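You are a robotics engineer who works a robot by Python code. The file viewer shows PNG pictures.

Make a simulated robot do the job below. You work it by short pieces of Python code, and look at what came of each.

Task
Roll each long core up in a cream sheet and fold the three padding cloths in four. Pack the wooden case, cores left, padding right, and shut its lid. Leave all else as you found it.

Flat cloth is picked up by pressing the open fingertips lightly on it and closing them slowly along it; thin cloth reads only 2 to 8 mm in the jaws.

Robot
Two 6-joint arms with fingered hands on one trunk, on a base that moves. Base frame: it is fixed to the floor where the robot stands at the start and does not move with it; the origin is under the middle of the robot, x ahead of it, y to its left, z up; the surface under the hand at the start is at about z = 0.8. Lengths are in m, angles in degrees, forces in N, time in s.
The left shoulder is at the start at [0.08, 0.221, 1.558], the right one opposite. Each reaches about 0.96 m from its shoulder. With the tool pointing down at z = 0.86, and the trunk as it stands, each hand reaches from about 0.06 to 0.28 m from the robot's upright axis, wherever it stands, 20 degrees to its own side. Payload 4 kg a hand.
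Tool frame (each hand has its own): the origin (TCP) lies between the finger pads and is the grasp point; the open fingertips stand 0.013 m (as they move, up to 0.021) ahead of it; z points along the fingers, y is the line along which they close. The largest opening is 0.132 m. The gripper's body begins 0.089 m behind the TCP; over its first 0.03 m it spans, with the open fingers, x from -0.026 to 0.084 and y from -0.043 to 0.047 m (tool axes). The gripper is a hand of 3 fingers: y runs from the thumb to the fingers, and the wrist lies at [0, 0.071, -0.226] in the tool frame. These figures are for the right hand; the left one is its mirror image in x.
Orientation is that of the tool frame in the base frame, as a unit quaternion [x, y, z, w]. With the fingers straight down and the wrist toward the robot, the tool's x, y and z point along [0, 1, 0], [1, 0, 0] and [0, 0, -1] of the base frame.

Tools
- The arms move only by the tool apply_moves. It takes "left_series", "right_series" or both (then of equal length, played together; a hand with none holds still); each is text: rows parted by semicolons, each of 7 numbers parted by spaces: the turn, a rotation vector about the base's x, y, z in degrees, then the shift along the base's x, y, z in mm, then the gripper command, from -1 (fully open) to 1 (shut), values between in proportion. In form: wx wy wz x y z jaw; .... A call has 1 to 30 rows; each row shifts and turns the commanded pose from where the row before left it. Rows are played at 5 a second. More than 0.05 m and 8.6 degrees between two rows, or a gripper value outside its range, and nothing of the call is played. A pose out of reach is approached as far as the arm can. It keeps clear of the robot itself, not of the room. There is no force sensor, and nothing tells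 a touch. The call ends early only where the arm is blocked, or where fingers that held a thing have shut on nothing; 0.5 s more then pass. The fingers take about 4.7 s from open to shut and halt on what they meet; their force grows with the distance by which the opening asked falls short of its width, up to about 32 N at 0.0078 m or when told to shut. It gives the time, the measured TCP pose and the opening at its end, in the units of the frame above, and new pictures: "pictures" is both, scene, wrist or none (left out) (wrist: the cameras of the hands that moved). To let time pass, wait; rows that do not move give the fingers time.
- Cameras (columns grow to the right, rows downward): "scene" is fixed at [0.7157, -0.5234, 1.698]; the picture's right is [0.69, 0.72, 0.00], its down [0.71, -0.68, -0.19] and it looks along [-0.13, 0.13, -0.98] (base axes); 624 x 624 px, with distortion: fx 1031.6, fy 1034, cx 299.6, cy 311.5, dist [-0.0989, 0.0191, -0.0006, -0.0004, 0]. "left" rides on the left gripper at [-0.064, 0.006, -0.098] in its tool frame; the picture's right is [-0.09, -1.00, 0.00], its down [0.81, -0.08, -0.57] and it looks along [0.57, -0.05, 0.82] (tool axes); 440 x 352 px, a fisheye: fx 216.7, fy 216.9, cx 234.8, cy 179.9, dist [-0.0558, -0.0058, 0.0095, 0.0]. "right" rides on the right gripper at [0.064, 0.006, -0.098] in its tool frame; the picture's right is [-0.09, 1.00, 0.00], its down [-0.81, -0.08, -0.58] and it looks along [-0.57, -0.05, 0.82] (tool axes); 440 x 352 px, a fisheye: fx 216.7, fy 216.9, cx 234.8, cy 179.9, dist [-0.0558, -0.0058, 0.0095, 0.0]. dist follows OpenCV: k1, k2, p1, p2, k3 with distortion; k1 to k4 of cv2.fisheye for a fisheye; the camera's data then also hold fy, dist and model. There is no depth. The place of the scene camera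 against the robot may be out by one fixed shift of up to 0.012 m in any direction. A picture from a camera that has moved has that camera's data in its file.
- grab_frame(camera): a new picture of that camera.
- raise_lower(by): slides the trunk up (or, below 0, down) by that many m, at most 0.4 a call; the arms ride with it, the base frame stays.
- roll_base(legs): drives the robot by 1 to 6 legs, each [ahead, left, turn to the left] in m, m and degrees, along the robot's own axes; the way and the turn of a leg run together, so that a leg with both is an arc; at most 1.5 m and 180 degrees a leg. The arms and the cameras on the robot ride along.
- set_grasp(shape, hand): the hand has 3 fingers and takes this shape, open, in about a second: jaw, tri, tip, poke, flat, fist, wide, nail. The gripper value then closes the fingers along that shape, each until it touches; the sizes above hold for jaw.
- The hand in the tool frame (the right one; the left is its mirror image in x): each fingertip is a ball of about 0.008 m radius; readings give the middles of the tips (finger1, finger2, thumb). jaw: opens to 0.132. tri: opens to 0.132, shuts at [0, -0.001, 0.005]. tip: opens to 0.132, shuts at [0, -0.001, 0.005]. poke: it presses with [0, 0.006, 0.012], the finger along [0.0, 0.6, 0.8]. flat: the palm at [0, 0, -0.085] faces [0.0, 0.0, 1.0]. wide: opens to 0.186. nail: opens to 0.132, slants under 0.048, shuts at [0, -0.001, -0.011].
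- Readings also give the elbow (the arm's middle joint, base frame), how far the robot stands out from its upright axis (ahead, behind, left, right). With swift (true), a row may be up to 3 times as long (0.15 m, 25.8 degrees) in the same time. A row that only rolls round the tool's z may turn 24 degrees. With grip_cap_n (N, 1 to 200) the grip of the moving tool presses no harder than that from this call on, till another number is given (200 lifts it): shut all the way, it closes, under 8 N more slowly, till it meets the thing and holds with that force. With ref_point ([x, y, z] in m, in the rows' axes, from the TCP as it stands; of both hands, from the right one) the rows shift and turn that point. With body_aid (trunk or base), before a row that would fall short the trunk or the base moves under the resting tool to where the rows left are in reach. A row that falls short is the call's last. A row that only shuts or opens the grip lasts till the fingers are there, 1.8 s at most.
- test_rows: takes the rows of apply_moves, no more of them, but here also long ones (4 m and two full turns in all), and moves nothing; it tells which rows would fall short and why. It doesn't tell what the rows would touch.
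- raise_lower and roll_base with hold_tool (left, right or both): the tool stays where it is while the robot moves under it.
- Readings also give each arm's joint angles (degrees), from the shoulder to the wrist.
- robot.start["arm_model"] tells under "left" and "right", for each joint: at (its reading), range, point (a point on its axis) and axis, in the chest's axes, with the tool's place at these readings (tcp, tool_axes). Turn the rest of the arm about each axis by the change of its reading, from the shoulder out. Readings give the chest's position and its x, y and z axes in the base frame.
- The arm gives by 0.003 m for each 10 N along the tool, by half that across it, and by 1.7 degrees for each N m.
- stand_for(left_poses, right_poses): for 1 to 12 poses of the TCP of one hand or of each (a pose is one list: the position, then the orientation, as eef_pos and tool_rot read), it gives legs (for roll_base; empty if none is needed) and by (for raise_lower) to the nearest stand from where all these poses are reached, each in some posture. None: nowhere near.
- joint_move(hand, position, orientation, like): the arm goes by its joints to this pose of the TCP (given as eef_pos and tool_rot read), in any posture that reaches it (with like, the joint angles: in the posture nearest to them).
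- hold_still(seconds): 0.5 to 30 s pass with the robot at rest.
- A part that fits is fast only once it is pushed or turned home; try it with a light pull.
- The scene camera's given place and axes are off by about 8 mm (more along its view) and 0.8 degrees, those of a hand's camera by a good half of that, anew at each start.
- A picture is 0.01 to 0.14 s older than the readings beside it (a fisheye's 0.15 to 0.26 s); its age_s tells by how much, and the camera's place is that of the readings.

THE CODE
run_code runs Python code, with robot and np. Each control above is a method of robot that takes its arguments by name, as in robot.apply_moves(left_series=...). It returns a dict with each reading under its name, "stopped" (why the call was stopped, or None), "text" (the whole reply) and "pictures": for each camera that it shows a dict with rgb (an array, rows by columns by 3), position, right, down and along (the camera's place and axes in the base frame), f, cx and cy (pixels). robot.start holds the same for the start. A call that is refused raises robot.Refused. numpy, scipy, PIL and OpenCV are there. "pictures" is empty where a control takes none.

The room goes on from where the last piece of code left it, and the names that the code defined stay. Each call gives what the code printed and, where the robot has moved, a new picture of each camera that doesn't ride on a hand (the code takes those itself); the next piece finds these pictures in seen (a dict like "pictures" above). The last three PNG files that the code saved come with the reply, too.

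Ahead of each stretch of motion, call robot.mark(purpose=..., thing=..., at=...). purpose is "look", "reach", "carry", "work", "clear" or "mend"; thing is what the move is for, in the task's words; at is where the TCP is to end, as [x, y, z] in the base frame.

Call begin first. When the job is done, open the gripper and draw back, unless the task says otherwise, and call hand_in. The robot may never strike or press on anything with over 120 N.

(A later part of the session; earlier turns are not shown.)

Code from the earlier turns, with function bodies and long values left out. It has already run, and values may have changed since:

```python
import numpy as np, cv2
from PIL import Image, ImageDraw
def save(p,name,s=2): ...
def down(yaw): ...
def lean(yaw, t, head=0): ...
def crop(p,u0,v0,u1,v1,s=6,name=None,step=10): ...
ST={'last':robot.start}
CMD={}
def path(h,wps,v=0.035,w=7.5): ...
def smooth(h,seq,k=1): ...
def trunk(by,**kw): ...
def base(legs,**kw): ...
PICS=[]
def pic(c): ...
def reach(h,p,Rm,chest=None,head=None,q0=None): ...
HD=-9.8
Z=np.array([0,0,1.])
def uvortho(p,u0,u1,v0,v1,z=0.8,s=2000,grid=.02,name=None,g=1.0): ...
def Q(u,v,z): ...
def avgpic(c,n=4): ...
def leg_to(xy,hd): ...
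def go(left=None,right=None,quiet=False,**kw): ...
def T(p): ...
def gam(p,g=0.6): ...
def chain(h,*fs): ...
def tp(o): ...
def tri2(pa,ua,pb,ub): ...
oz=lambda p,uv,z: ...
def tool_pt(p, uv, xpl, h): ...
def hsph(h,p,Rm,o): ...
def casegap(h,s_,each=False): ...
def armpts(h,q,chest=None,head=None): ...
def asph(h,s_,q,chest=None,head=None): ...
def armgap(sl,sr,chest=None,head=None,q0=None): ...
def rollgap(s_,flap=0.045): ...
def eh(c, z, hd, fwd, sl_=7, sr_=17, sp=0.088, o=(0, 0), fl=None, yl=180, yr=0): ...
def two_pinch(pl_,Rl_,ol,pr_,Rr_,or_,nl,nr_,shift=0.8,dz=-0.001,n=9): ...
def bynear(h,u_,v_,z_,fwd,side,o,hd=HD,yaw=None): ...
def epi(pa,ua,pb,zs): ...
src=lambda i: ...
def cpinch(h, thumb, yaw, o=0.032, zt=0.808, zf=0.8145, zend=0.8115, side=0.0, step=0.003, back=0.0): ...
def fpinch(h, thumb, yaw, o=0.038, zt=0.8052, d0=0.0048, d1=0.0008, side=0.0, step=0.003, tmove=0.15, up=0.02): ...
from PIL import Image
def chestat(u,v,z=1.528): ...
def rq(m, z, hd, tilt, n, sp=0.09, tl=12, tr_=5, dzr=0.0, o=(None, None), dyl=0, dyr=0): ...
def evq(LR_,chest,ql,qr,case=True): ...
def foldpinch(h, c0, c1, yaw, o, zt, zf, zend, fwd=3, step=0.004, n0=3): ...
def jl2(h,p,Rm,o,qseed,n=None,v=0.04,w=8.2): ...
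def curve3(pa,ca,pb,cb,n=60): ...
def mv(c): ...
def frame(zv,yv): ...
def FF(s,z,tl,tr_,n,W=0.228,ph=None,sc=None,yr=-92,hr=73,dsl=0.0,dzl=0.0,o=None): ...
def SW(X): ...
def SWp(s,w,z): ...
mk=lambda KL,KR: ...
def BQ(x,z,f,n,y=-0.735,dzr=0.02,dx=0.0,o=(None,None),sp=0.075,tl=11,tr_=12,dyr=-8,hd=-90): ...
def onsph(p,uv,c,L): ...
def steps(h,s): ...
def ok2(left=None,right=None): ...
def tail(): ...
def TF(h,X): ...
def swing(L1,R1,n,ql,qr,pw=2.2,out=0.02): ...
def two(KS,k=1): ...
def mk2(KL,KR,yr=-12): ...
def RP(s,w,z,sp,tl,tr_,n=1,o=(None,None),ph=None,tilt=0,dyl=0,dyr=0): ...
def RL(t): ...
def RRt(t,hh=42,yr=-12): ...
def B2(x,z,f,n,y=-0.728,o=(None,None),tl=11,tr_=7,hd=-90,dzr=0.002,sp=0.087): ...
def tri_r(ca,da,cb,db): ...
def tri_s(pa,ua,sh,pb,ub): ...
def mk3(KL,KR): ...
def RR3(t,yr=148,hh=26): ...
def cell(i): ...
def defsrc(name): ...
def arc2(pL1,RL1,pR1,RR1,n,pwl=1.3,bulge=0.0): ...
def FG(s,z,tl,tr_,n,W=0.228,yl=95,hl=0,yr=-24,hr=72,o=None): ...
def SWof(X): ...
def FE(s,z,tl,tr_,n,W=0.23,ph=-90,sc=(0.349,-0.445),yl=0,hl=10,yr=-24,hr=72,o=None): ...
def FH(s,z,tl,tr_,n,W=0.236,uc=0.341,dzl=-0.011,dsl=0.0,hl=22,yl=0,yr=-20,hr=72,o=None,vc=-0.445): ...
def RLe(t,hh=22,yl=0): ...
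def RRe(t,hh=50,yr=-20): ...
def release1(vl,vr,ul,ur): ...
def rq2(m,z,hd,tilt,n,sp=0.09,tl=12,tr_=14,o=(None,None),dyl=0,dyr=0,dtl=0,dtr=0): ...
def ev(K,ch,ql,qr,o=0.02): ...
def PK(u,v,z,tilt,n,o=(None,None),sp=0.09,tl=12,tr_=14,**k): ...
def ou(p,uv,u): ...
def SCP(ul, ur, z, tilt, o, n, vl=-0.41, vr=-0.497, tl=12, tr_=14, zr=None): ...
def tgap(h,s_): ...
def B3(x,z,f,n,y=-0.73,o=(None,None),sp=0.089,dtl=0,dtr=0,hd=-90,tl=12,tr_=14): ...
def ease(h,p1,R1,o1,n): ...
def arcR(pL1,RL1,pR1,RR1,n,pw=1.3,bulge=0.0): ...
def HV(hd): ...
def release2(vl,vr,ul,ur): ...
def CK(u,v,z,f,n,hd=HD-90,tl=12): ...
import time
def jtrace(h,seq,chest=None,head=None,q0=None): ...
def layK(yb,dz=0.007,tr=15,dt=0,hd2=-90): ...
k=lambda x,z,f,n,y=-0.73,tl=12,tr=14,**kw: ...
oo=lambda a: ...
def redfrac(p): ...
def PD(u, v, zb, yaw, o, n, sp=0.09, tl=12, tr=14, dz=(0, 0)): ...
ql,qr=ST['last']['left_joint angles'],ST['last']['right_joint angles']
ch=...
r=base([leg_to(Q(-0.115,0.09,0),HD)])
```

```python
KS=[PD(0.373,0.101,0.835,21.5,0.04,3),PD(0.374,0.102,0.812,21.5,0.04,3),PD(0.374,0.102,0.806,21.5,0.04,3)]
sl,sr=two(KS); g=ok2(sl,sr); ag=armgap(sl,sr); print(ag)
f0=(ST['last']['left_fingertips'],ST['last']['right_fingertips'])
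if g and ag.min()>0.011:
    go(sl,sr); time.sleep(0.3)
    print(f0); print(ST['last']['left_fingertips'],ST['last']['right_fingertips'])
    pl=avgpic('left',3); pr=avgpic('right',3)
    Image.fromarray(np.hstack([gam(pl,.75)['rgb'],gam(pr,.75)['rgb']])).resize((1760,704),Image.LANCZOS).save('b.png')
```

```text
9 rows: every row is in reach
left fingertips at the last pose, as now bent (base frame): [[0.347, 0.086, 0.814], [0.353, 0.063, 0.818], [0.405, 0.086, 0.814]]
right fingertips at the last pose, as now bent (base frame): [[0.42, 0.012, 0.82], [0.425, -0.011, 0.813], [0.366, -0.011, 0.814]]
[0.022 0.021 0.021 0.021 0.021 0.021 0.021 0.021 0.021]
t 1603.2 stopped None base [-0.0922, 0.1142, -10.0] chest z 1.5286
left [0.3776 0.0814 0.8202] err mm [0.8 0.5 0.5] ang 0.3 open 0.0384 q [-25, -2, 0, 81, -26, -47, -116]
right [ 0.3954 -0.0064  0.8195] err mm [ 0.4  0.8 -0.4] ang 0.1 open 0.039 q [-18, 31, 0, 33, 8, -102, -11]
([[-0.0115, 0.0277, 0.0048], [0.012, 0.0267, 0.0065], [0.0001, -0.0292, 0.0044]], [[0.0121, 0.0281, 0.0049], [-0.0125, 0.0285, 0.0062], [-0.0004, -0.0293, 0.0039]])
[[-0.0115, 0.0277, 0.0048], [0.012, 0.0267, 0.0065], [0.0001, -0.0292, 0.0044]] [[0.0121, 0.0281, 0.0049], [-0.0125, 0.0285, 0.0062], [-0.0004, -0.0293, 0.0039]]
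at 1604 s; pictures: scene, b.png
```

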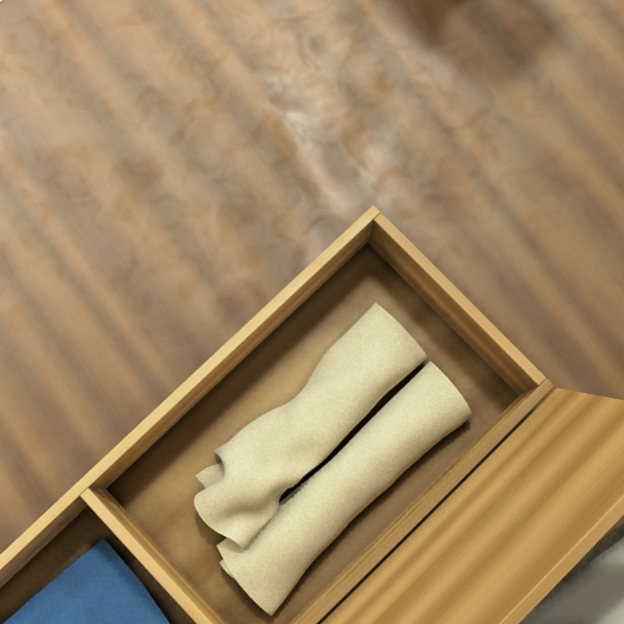

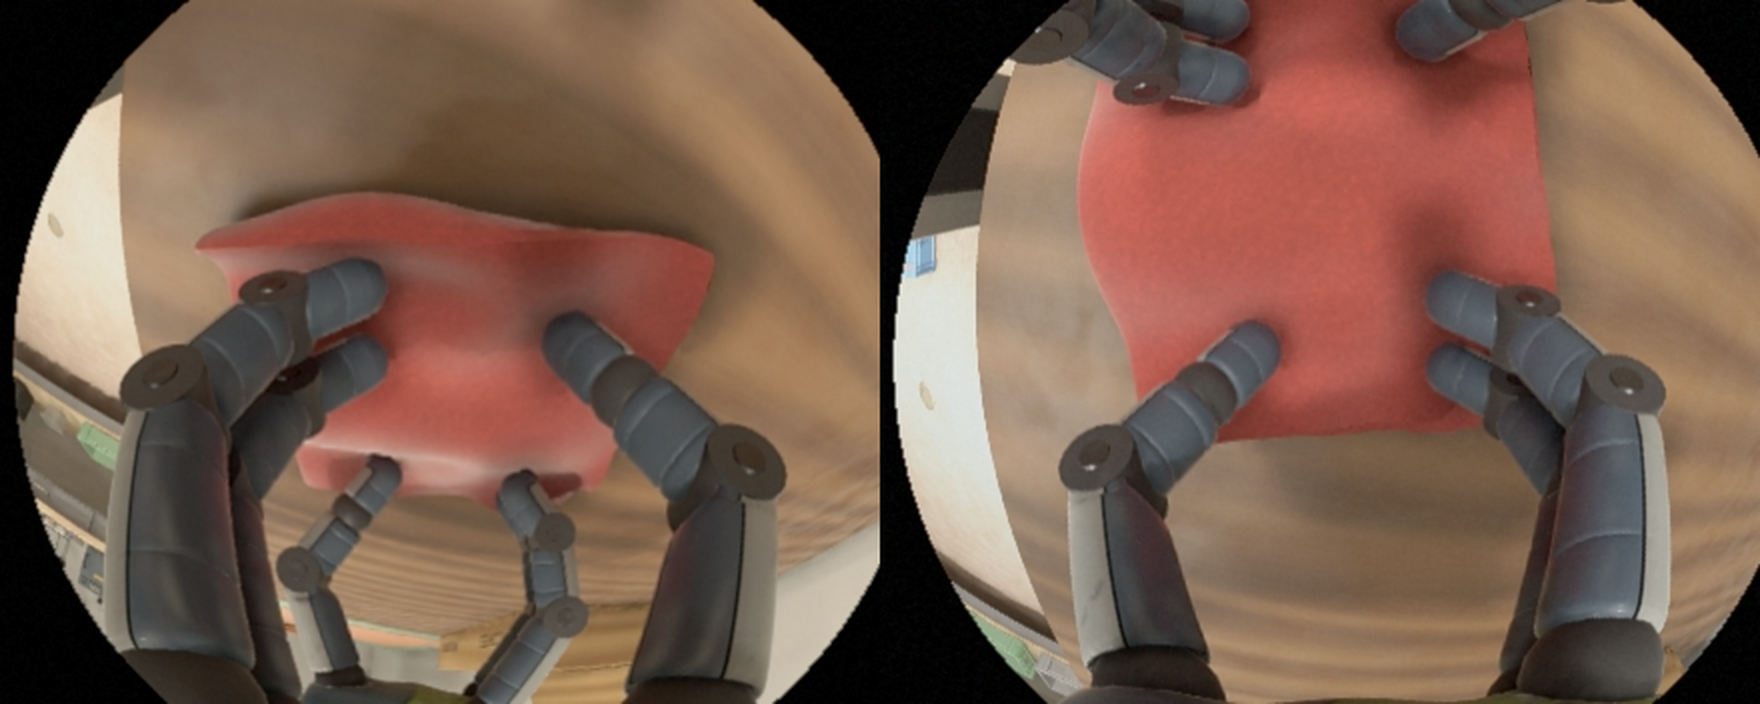

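```python
PL0,PR0=pl,pr
KS=[PD(0.355,0.096,0.8055,20,0.04,5)]
sl,sr=two(KS); g=ok2(sl,sr)
robot.mark(purpose='work',thing='red padding cloth (slide it to the table edge)',at=Q(0.284,0.075,0.82).tolist())
if g:
    go(sl,sr); time.sleep(0.3)
    pl=avgpic('left',3); pr=avgpic('right',3)
    Image.fromarray(np.hstack([gam(pl,.75)['rgb'],gam(pr,.75)['rgb']])).resize((1760,704),Image.LANCZOS).save('b.png')
```

```text
5 rows: every row is in reach
left fingertips at the last pose, as now bent (base frame): [[0.328, 0.084, 0.813], [0.334, 0.061, 0.817], [0.387, 0.083, 0.813]]
right fingertips at the last pose, as now bent (base frame): [[0.399, 0.008, 0.819], [0.404, -0.015, 0.813], [0.345, -0.014, 0.814]]
t 1605.2 stopped None base [-0.0922, 0.1142, -10.0] chest z 1.5286
left [0.3586 0.0787 0.8197] err mm [0.4 0.2 0.5] ang 0.6 open 0.039 q [-27, -4, 0, 83, -27, -48, -114]
right [ 0.3741 -0.0096  0.8192] err mm [-0.   0.5 -0.2] ang 0.3 open 0.039 q [-18, 24, 0, 44, 9, -106, -9]
at 1605 s; pictures: scene, b.png
```

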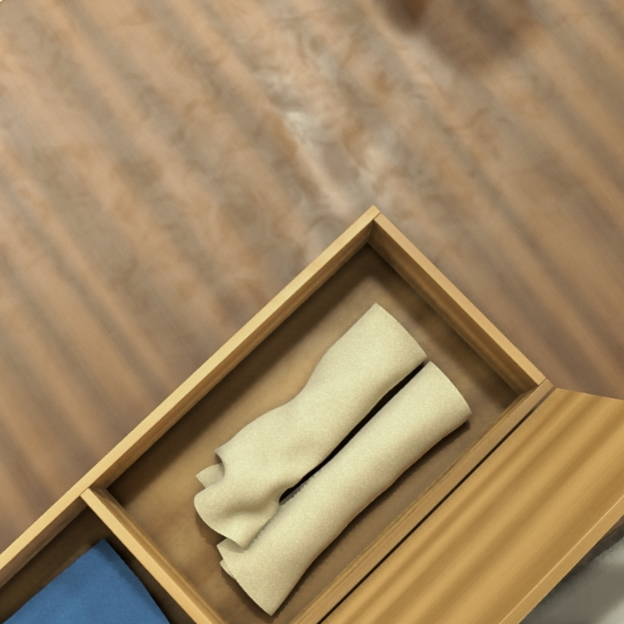

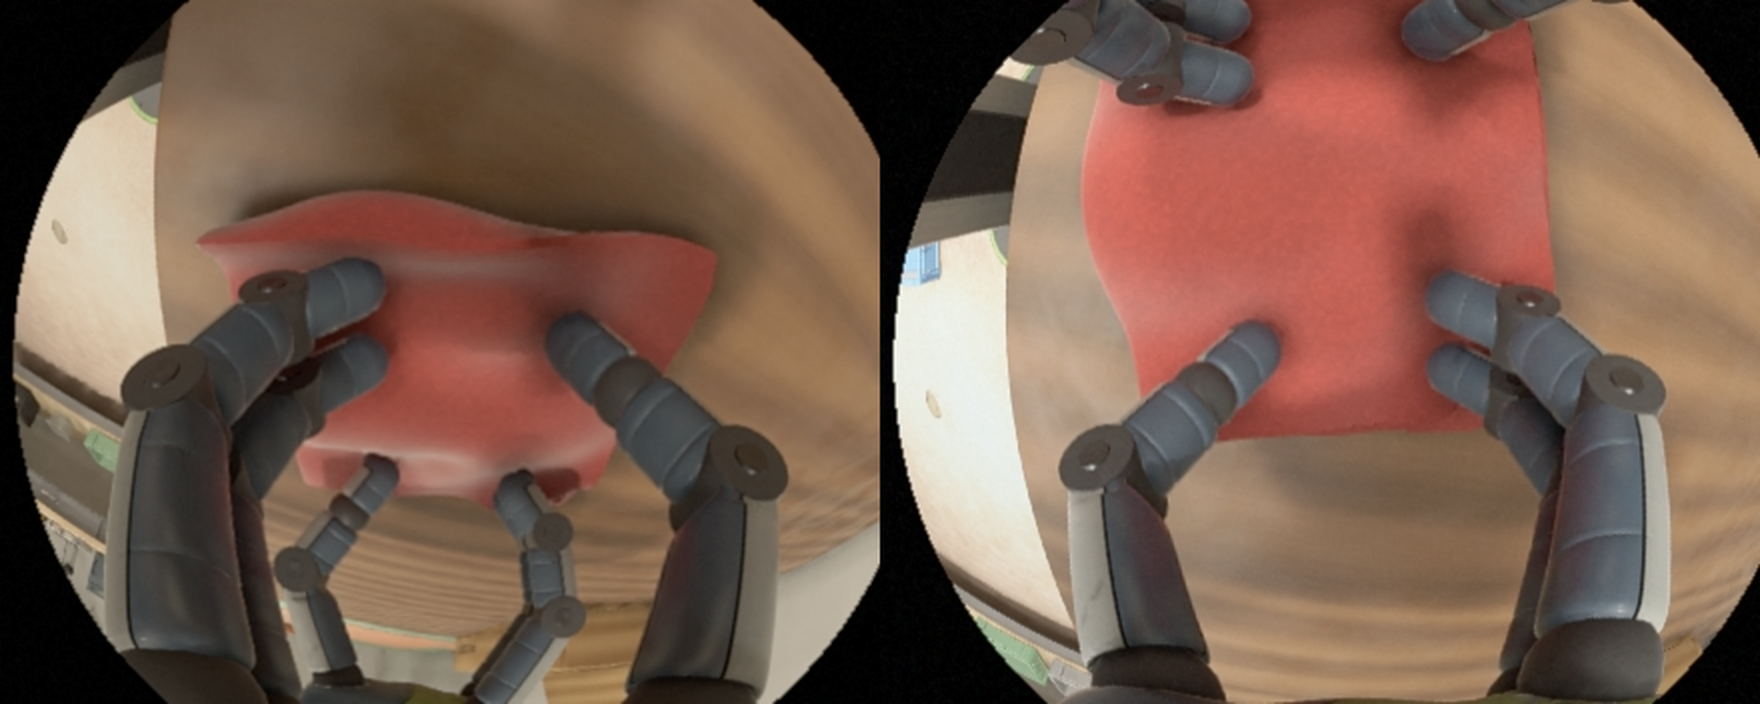

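```python
KS=[PD(0.318,0.085,0.8055,10,0.04,7),PD(0.282,0.076,0.8055,-2,0.04,8)]
sl,sr=two(KS); g=ok2(sl,sr); ag=armgap(sl,sr); print(ag.min())
if g and ag.min()>0.011:
    go(sl,sr); time.sleep(0.3)
    pl=avgpic('left',3); pr=avgpic('right',3)
    Image.fromarray(np.hstack([gam(pl,.75)['rgb'],gam(pr,.75)['rgb']])).resize((1760,704),Image.LANCZOS).save('b.png')
```

```text
15 rows: every row is in reach
left fingertips at the last pose, as now bent (base frame): [[0.274, 0.087, 0.812], [0.27, 0.063, 0.817], [0.327, 0.064, 0.813]]
right fingertips at the last pose, as now bent (base frame): [[0.311, -0.01, 0.819], [0.307, -0.033, 0.813], [0.253, -0.01, 0.814]]
0.02
t 1609.0 stopped None base [-0.0922, 0.1142, -10.0] chest z 1.5286
left [0.2997 0.0704 0.8198] err mm [-0.3 -0.5  0.6] ang 0.5 open 0.0391 q [-30, -10, 0, 88, -13, -41, -140]
right [ 0.2811 -0.0168  0.8192] err mm [-0.5  0.4 -0.2] ang 0.2 open 0.0391 q [-16, 2, 0, 75, 22, -109, 13]
at 1609 s; pictures: scene, b.png
```

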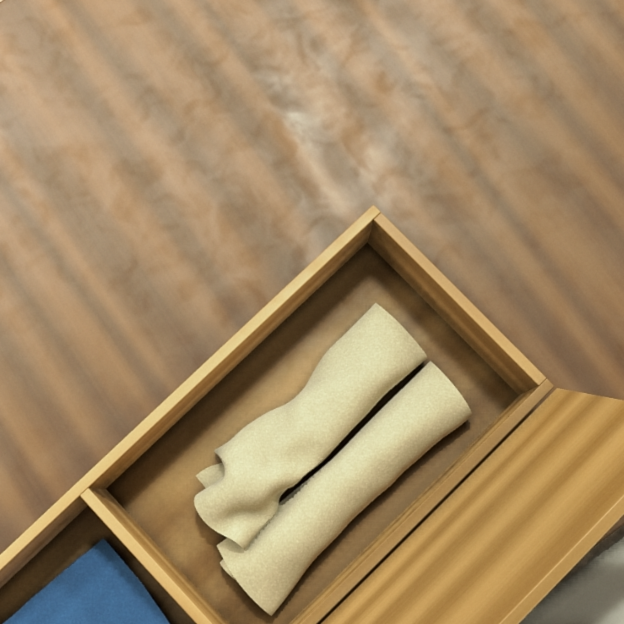

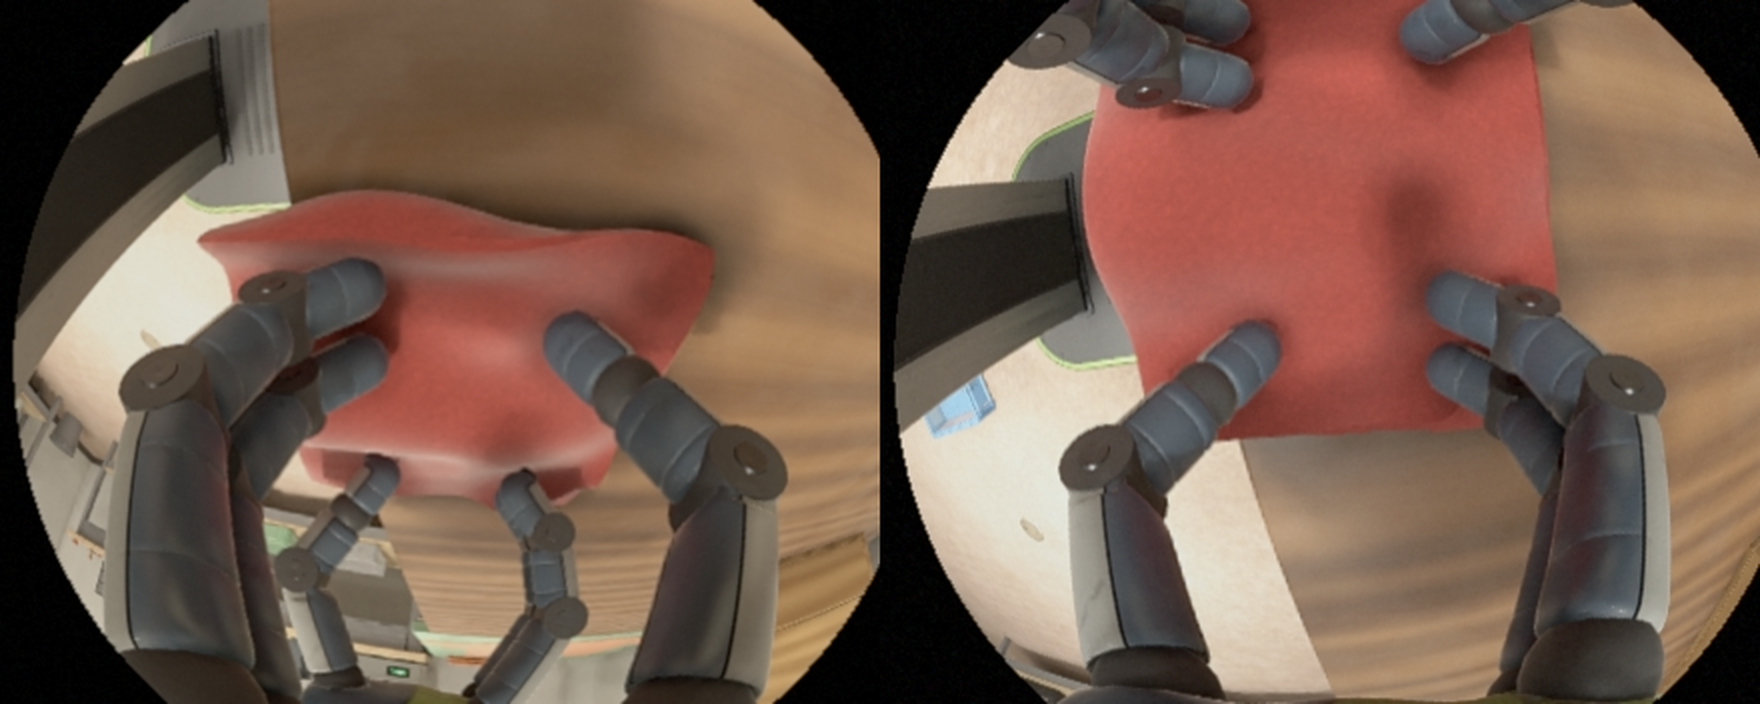

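```python
vm=0.076
KS=[PD(0.282,vm,0.822,-2,0.04,2),PK(0.262,vm,0.858,16,3,o=(0.044,0.044)),PK(0.21,vm,0.872,42,4,o=(0.05,0.05),sp=0.10),PK(0.17,vm,0.857,64,4,o=(0.055,0.055))]
sl,sr=two(KS); g=ok2(sl,sr); ag=armgap(sl,sr); print(ag.min(),[round(min(tgap('left',a),tgap('right',b)),3) for a,b in zip(sl,sr)])
robot.mark(purpose='reach',thing='overhanging edge of the red padding cloth',at=Q(0.225,vm-0.045,0.806).tolist())
if g and ag.min()>0.011:
    go(sl,sr); time.sleep(0.3)
    pl=avgpic('left',3); pr=avgpic('right',3)
    Image.fromarray(np.hstack([gam(pl,.75)['rgb'],gam(pr,.75)['rgb']])).resize((1760,704),Image.LANCZOS).save('b.png')
```

```text
13 rows: every row is in reach
left fingertips at the last pose, as now bent (base frame): [[0.184, 0.101, 0.828], [0.177, 0.078, 0.831], [0.203, 0.086, 0.881]]
right fingertips at the last pose, as now bent (base frame): [[0.188, 0.012, 0.881], [0.19, -0.011, 0.878], [0.163, 0.005, 0.829]]
0.021 [0.012, 0.02, 0.025, 0.029, 0.034, 0.038, 0.044, 0.052, 0.058, 0.063, 0.067, 0.071, 0.077]
t 1612.3 stopped None base [-0.0922, 0.1141, -10.0] chest z 1.5286
left [0.1868 0.0892 0.8571] err mm [-1.3 -1.1  0.1] ang 0.3 open 0.0544 q [-101, -16, 0, 61, -99, -102, -41]
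right [0.172  0.0011 0.857 ] err mm [-0.8 -0.5  0. ] ang 0.2 open 0.0548 q [-71, -35, 0, 99, -24, -48, 73]
at 1612 s; pictures: scene, b.png
```

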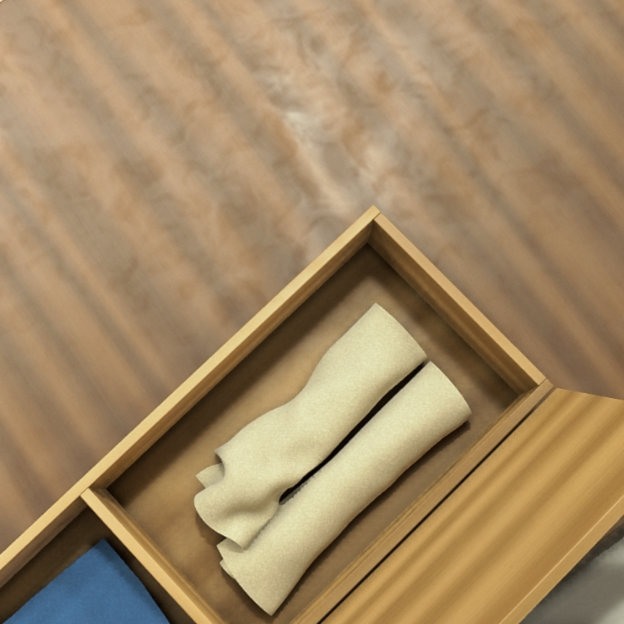

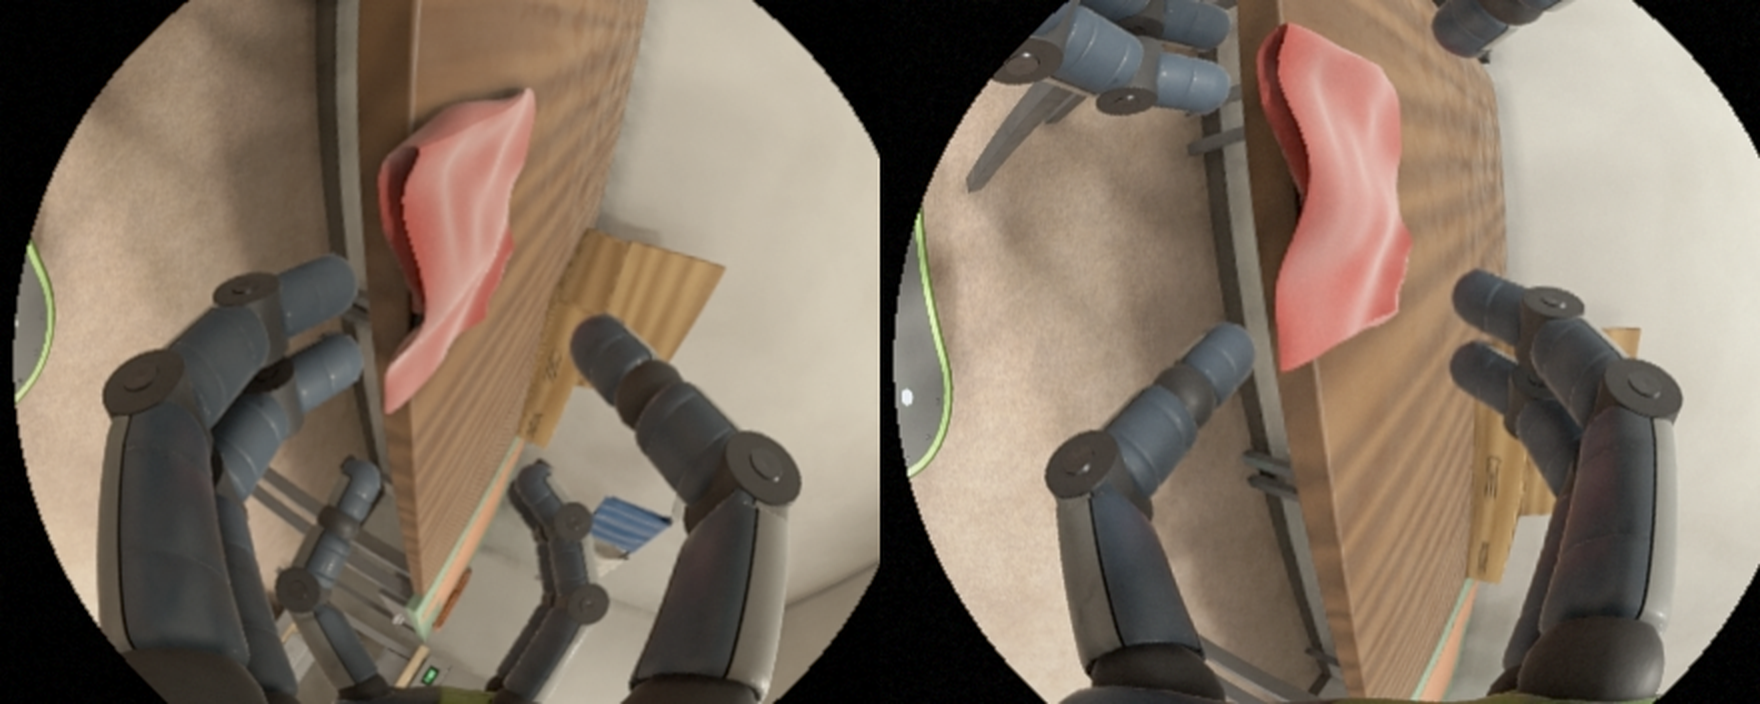

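```python
PL1,PR1=pl,pr
A,e=tri2(pl,(204,75),pr,(204,12)); B,e2_=tri2(pl,(194,206),pr,(202,185)); print(T(A).round(3),e,T(B).round(3),e2_)
for i,h in enumerate(('left','right')): print(np.round([T(CMD[h][0]+CMD[h][1]@t-0.065*Z) for t in tp(0.055)],3).tolist())
if min(T(A)[0],T(B)[0])>0.2:
    trunk(-0.065); robot.hold_still(seconds=0.5)
    pl=avgpic('left',4); pr=avgpic('right',4)
    crop(gam(pl,.6),170,20,330,240,5,'a.png'); crop(gam(pr,.6),170,0,330,220,5,'c.png')
```

```text
[0.213 0.149 0.814] 0.00842785609716116 [0.209 0.002 0.8  ] 0.0027786265035004707
[[0.157, 0.108, 0.759], [0.161, 0.132, 0.757], [0.189, 0.12, 0.823]]
[[0.187, 0.044, 0.823], [0.193, 0.021, 0.821], [0.158, 0.032, 0.758]]
t 1613.6 stopped None base [-0.0922, 0.1142, -10.0] chest z 1.4636
left [0.1869 0.0893 0.7927] err mm [0. 0. 0.] ang 0.0 open 0.0544 q [-101, -16, 0, 61, -99, -101, -41]
right [0.1718 0.0015 0.7926] err mm [0. 0. 0.] ang 0.0 open 0.0548 q [-71, -35, 0, 99, -24, -49, 73]
at 1614 s; pictures: scene, a.png, c.png
```

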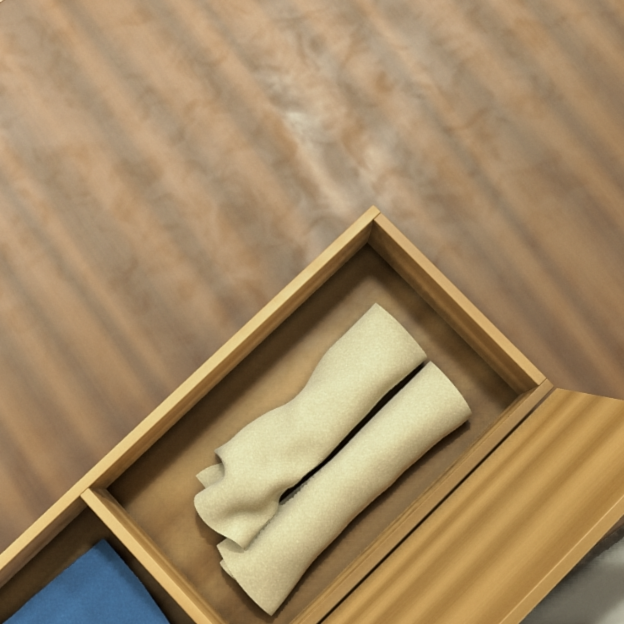

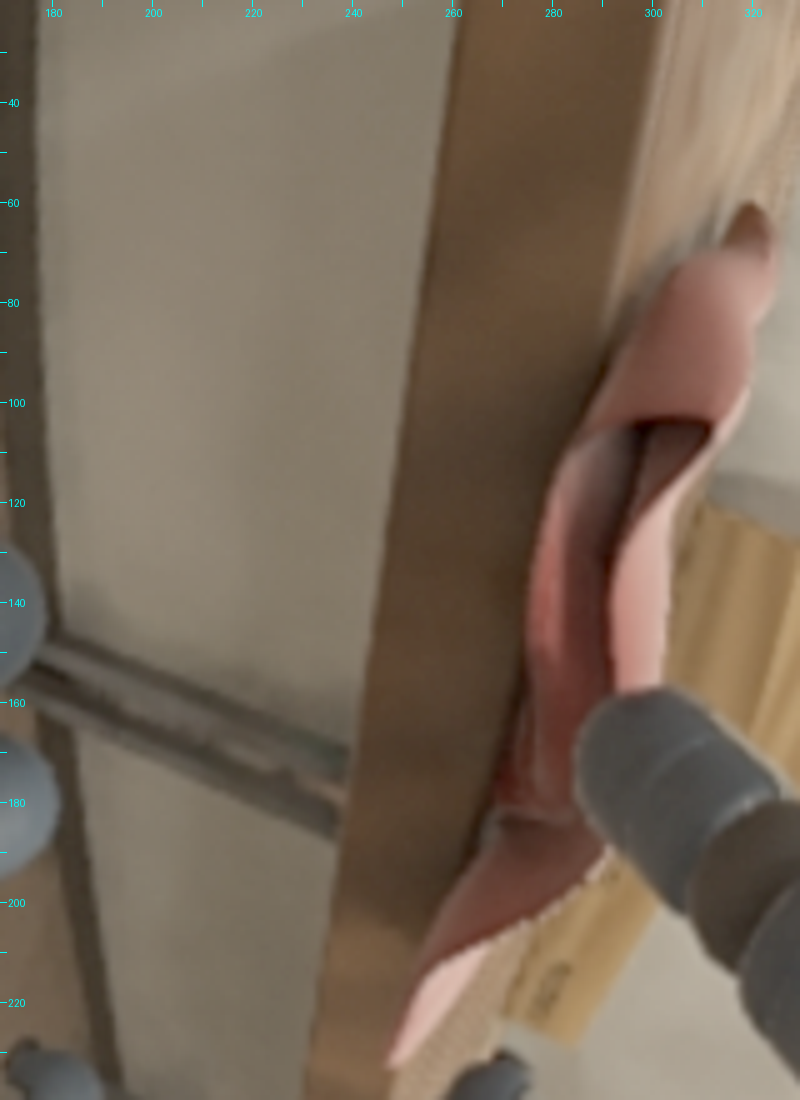

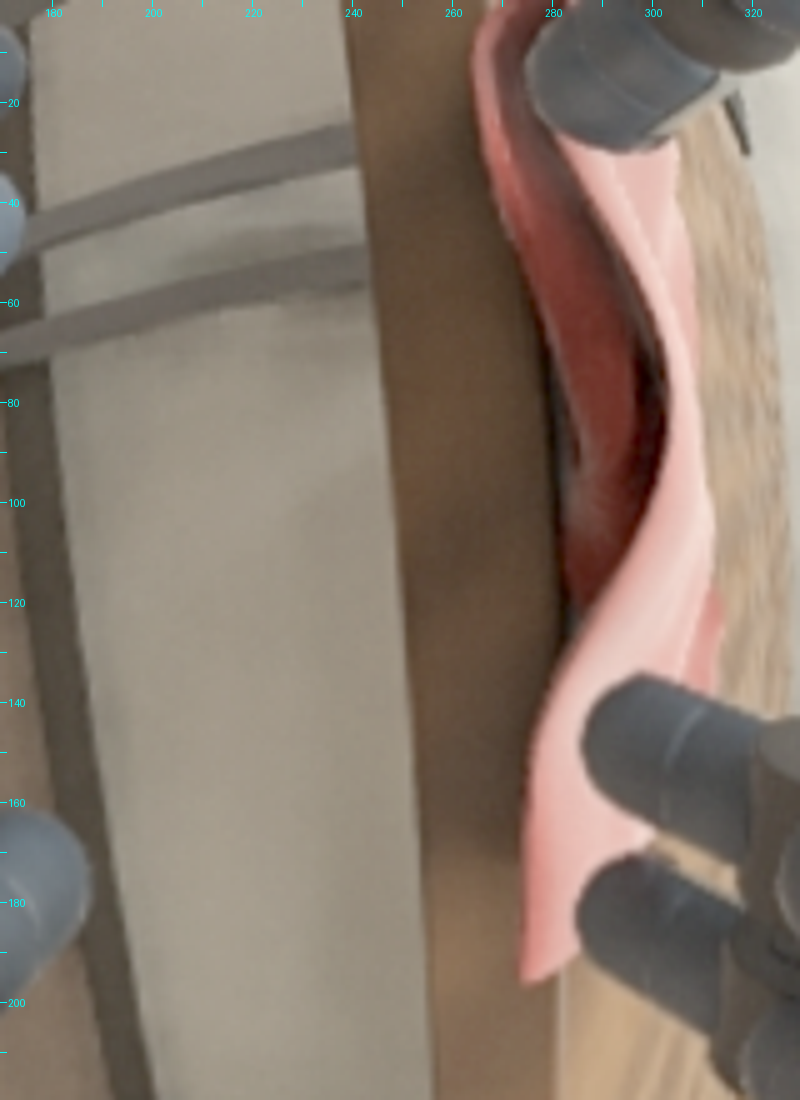

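```python
for p,pts in ((pl,[(284,108),(278,122),(275,145),(274,160),(270,176),(268,183)]),(pr,[(264,12),(267,35),(274,52),(281,72),(284,88),(283,105),(284,122)])):
    for uv in pts: print(p['cam'],uv,[T(ou(p,uv,u)).round(3).tolist() for u in (0.215,0.23,0.243)])
ids=[229,230,231,232,233,234,235,237,238,243,244,245,246,247,248,249,250,251,252,253]
im=Image.new('RGB',(440*5,352*4))
for j,i in enumerate(ids):
    t=Image.fromarray(gam(PICS[i],0.75)['rgb']); ImageDraw.Draw(t).text((5,5),str(i),fill=(255,255,0)); im.paste(t,((j%5)*440,(j//5)*352))
im.save('old.png')
```

```text
left (284, 108) [[0.215, 0.14, 0.8], [0.23, 0.133, 0.798], [0.243, 0.127, 0.795]]
left (278, 122) [[0.215, 0.129, 0.799], [0.23, 0.121, 0.796], [0.243, 0.113, 0.793]]
left (275, 145) [[0.215, 0.112, 0.801], [0.23, 0.101, 0.798], [0.243, 0.091, 0.796]]
left (274, 160) [[0.215, 0.099, 0.803], [0.23, 0.086, 0.801], [0.243, 0.075, 0.798]]
left (270, 176) [[0.215, 0.083, 0.803], [0.23, 0.068, 0.801], [0.243, 0.055, 0.799]]
left (268, 183) [[0.215, 0.075, 0.804], [0.23, 0.059, 0.801], [0.243, 0.046, 0.799]]
right (264, 12) [[0.215, 0.135, 0.801], [0.23, 0.142, 0.797], [0.243, 0.148, 0.793]]
right (267, 35) [[0.215, 0.116, 0.801], [0.23, 0.12, 0.797], [0.243, 0.125, 0.793]]
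right (274, 52) [[0.215, 0.102, 0.805], [0.23, 0.105, 0.8], [0.243, 0.108, 0.797]]
right (281, 72) [[0.215, 0.087, 0.808], [0.23, 0.089, 0.804], [0.243, 0.091, 0.801]]
right (284, 88) [[0.215, 0.076, 0.809], [0.23, 0.077, 0.805], [0.243, 0.077, 0.802]]
right (283, 105) [[0.215, 0.065, 0.807], [0.23, 0.064, 0.803], [0.243, 0.064, 0.8]]
right (284, 122) [[0.215, 0.053, 0.807], [0.23, 0.051, 0.803], [0.243, 0.05, 0.8]]
at 1614 s; pictures: none, as the robot has not moved
```

View old.png

```text
The path old.png is not an absolute path, it should start with `/`. Maybe you meant /old.png?
```

```python
im.resize((1980,1267),Image.LANCZOS).save('old2.png'); import os; print(os.getcwd())
```

```text
/workdir/runs/start0
at 1614 s; pictures: old2.png
```

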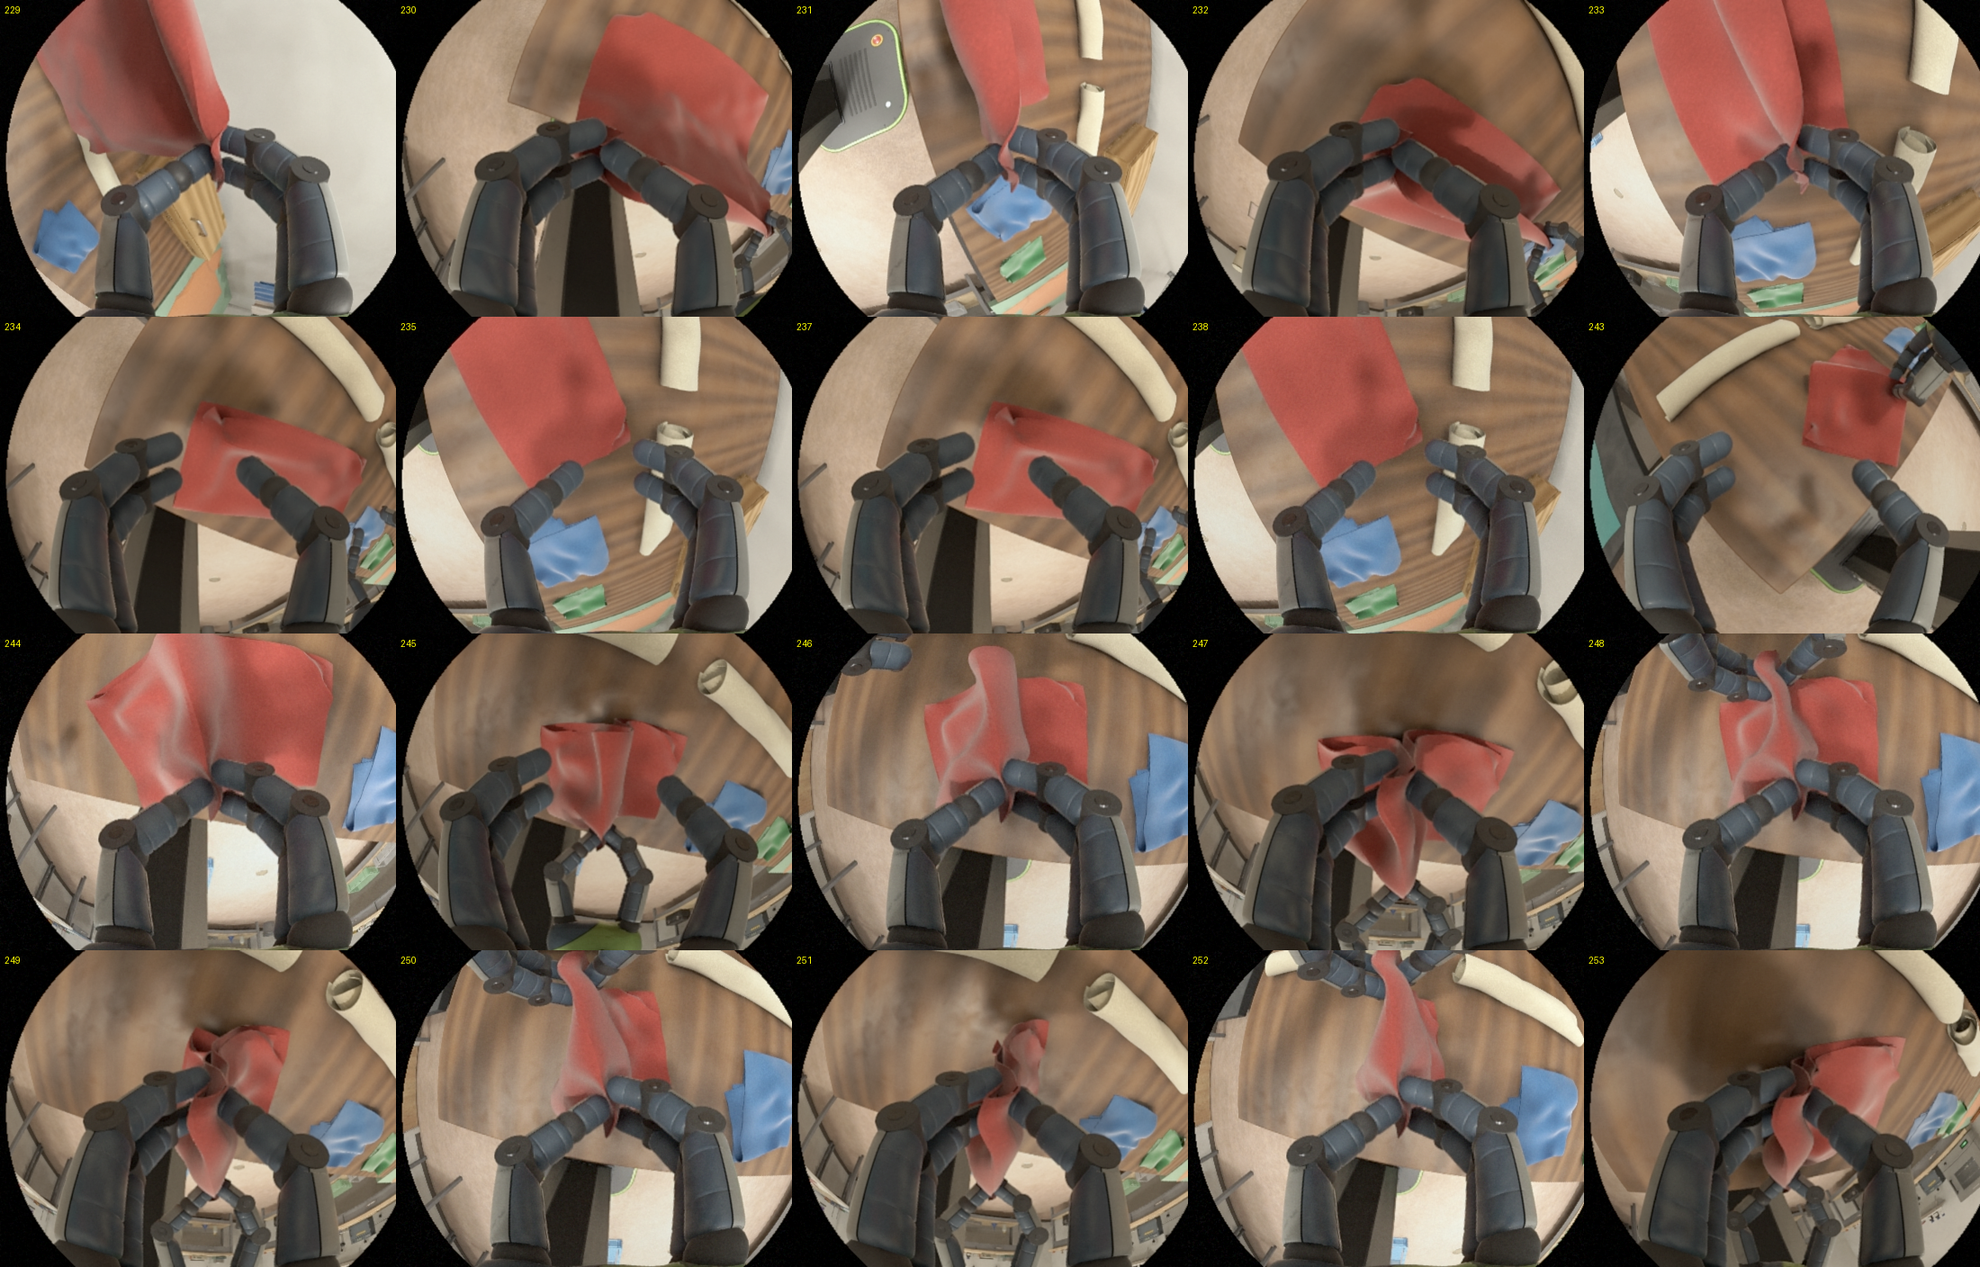

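```python
F_,e=tri2(PL1,(243,160),PR1,(259,158)); print(T(F_).round(3),e,T(oz(PL1,(264,44),0.812)).round(3),T(oz(PR1,(259,158),0.806)).round(3),T(oz(PR1,(265,117),0.815)).round(3))
print(defsrc('down'))
def P1(u,v,zb,yaw,o,n):
    Rm=down(HD+yaw); zt=(tp(o)@Rm.T)[:,2]
    return (Q(u,v,zb+0.008-zt.mean()),Rm,o,n)
for yaw in (-90,-110,-135,-160,-180,-200,-225):
    K=P1(0.295,0.08,0.8055,yaw,0.06,1); q,e=reach('left',K[0],K[1],q0=[-30,-10,0,88,-13,-41,-140+(yaw+180)*0.9]); print(yaw,np.round(q).astype(int).tolist(),round(e,4),armgap([K[:3]],None,q0={'left':q,'right':ST['last']['right_joint angles']}))
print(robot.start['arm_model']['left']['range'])
```

```text
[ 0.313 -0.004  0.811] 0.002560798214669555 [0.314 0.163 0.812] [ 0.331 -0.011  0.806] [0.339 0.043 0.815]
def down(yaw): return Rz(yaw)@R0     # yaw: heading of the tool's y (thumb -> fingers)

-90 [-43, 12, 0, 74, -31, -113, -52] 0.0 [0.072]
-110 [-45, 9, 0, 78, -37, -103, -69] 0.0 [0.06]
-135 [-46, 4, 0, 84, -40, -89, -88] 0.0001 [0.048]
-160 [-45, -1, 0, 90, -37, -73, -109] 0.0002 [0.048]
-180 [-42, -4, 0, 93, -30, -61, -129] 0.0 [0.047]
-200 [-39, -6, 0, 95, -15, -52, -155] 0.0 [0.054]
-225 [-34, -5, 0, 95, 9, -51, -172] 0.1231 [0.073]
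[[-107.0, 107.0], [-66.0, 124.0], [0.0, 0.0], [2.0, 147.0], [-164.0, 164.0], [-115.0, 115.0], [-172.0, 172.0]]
at 1614 s; pictures: none, as the robot has not moved
```

```python
Lp=PK(0.175,0.08,0.855,52,4)[0]
sl=smooth('left',path('left',[(Lp[0],Lp[1],0.057,4),(Q(0.24,0.108,0.875),lean(HD-148,22,HD-10),0.06,6),P1(0.282,0.089,0.835,-117,0.06,6),P1(0.283,0.088,0.814,-115,0.06,3),P1(0.283,0.088,0.8062,-115,0.06,3)]),1)
g=ok2(sl,None); ag=armgap(sl,None); print(ag,[round(tgap('left',a),3) for a in sl])
sl2=chain('left',lambda:sl,lambda:path('left',[P1(0.305,0.082,0.8058,-140,0.06,7),P1(0.312,0.074,0.8058,-172,0.06,8),P1(0.299,0.069,0.8058,-201,0.06,8)]))[len(sl):]
if g and ag.min()>0.012:
    robot.mark(purpose='mend',thing='red padding cloth (turn it for a new second fold)',at=P1(0.299,0.069,0.8058,-201,0.06,1)[0].tolist())
    r=go(sl,None)
    if not r['bad']:
        pl0_=pic('left')
        go(sl2[:7],None); time.sleep(0.3)
        pl=avgpic('left',3); pr=avgpic('right',3)
        Image.fromarray(np.hstack([gam(pl0_,.75)['rgb'],gam(pl,.75)['rgb'],gam(pr,.75)['rgb']])).resize((1980,528),Image.LANCZOS).save('b.png')
```

```text
22 rows: every row is in reach
left fingertips at the last pose, as now bent (base frame): [[0.265, 0.017, 0.813], [0.284, 0.004, 0.812], [0.316, 0.07, 0.814]]
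[0.02  0.023 0.027 0.029 0.029 0.036 0.036 0.031 0.031 0.035 0.039 0.039
 0.041 0.044 0.049 0.054 0.054 0.052 0.05  0.049 0.049 0.048] [0.055, 0.062, 0.071, 0.076, 0.074, 0.069, 0.065, 0.061, 0.059, 0.057, 0.053, 0.048, 0.043, 0.039, 0.036, 0.033, 0.027, 0.02, 0.014, 0.01, 0.007, 0.005]
t 1618.8 stopped None base [-0.0922, 0.1142, -10.0] chest z 1.464
left [0.2944 0.0379 0.819 ] err mm [ 0.6 -0.6  0.1] ang 0.5 open 0.0592 q [-46, 5, 0, 84, -38, -102, -73]
right [0.1722 0.0015 0.792 ] err mm [ 0.4  0.  -0.6] ang 0.2 open 0.0548 q [-71, -35, 0, 99, -24, -49, 73]
t 1621.1 stopped None base [-0.0922, 0.1142, -10.0] chest z 1.4639
left [0.3151 0.0283 0.8178] err mm [ 0.6 -0.6 -0.7] ang 0.1 open 0.0592 q [-44, 3, 0, 86, -40, -85, -93]
right [0.1721 0.0015 0.792 ] err mm [ 0.3  0.  -0.6] ang 0.2 open 0.0548 q [-71, -35, 0, 99, -24, -49, 73]
at 1621 s; pictures: scene, b.png
```

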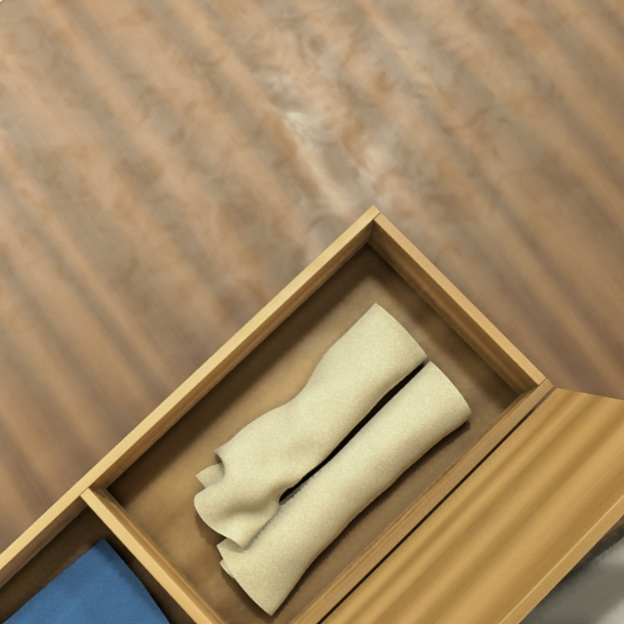

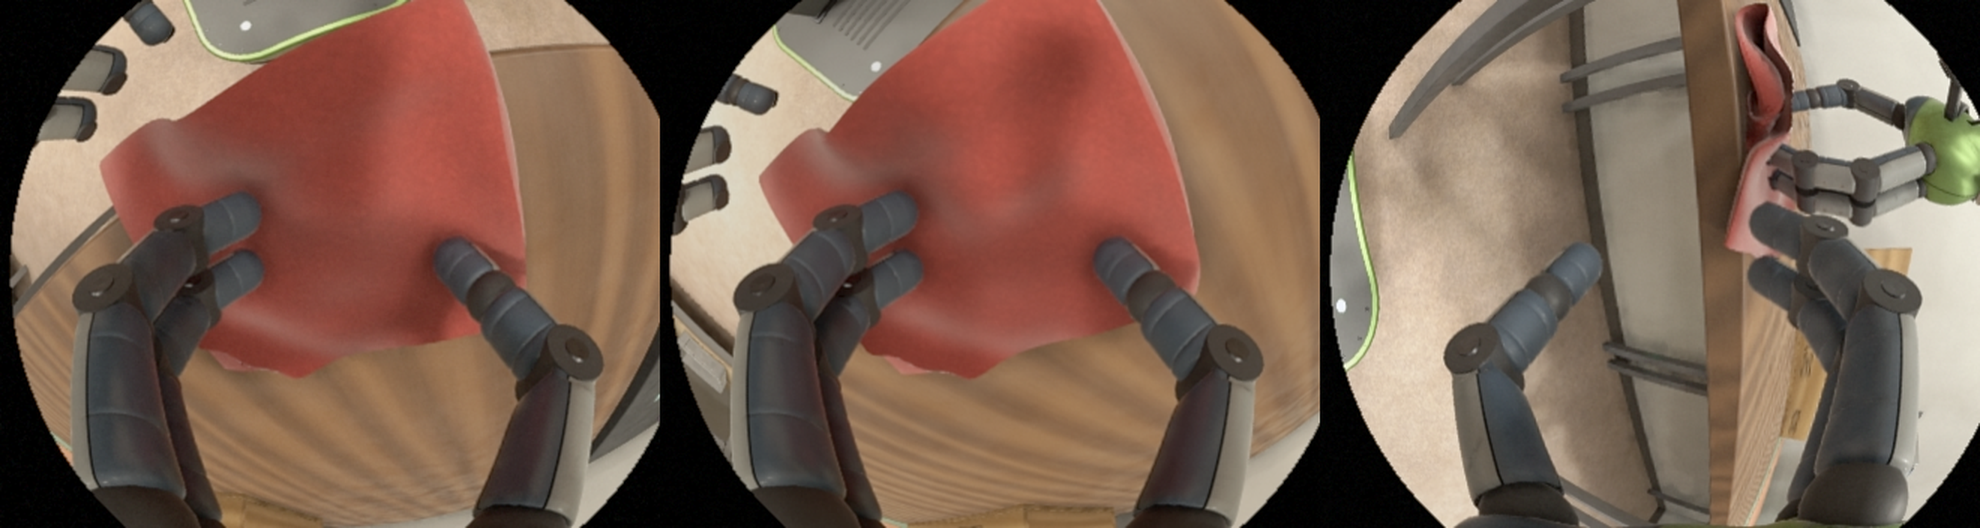

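```python
if ok2(sl2[7:],None):
    go(sl2[7:],None); time.sleep(0.3)
    pl=avgpic('left',3); pr=avgpic('right',4)
    save(gam(pl,.75),'b.png',2); crop(gam(pr,.6),220,0,340,220,5,'c.png')
```

```text
16 rows: every row is in reach
left fingertips at the last pose, as now bent (base frame): [[0.282, 0.047, 0.812], [0.269, 0.027, 0.812], [0.341, -0.002, 0.813]]
t 1624.8 stopped None base [-0.0922, 0.1142, -10.0] chest z 1.4639
left [0.3077 0.0177 0.8183] err mm [ 1.3  0.6 -0.2] ang 0.3 open 0.0594 q [-40, -5, 0, 94, -16, -52, -156]
right [0.1721 0.0016 0.7921] err mm [ 0.3  0.1 -0.5] ang 0.2 open 0.0548 q [-71, -35, 0, 99, -24, -49, 73]
at 1625 s; pictures: scene, b.png, c.png
```

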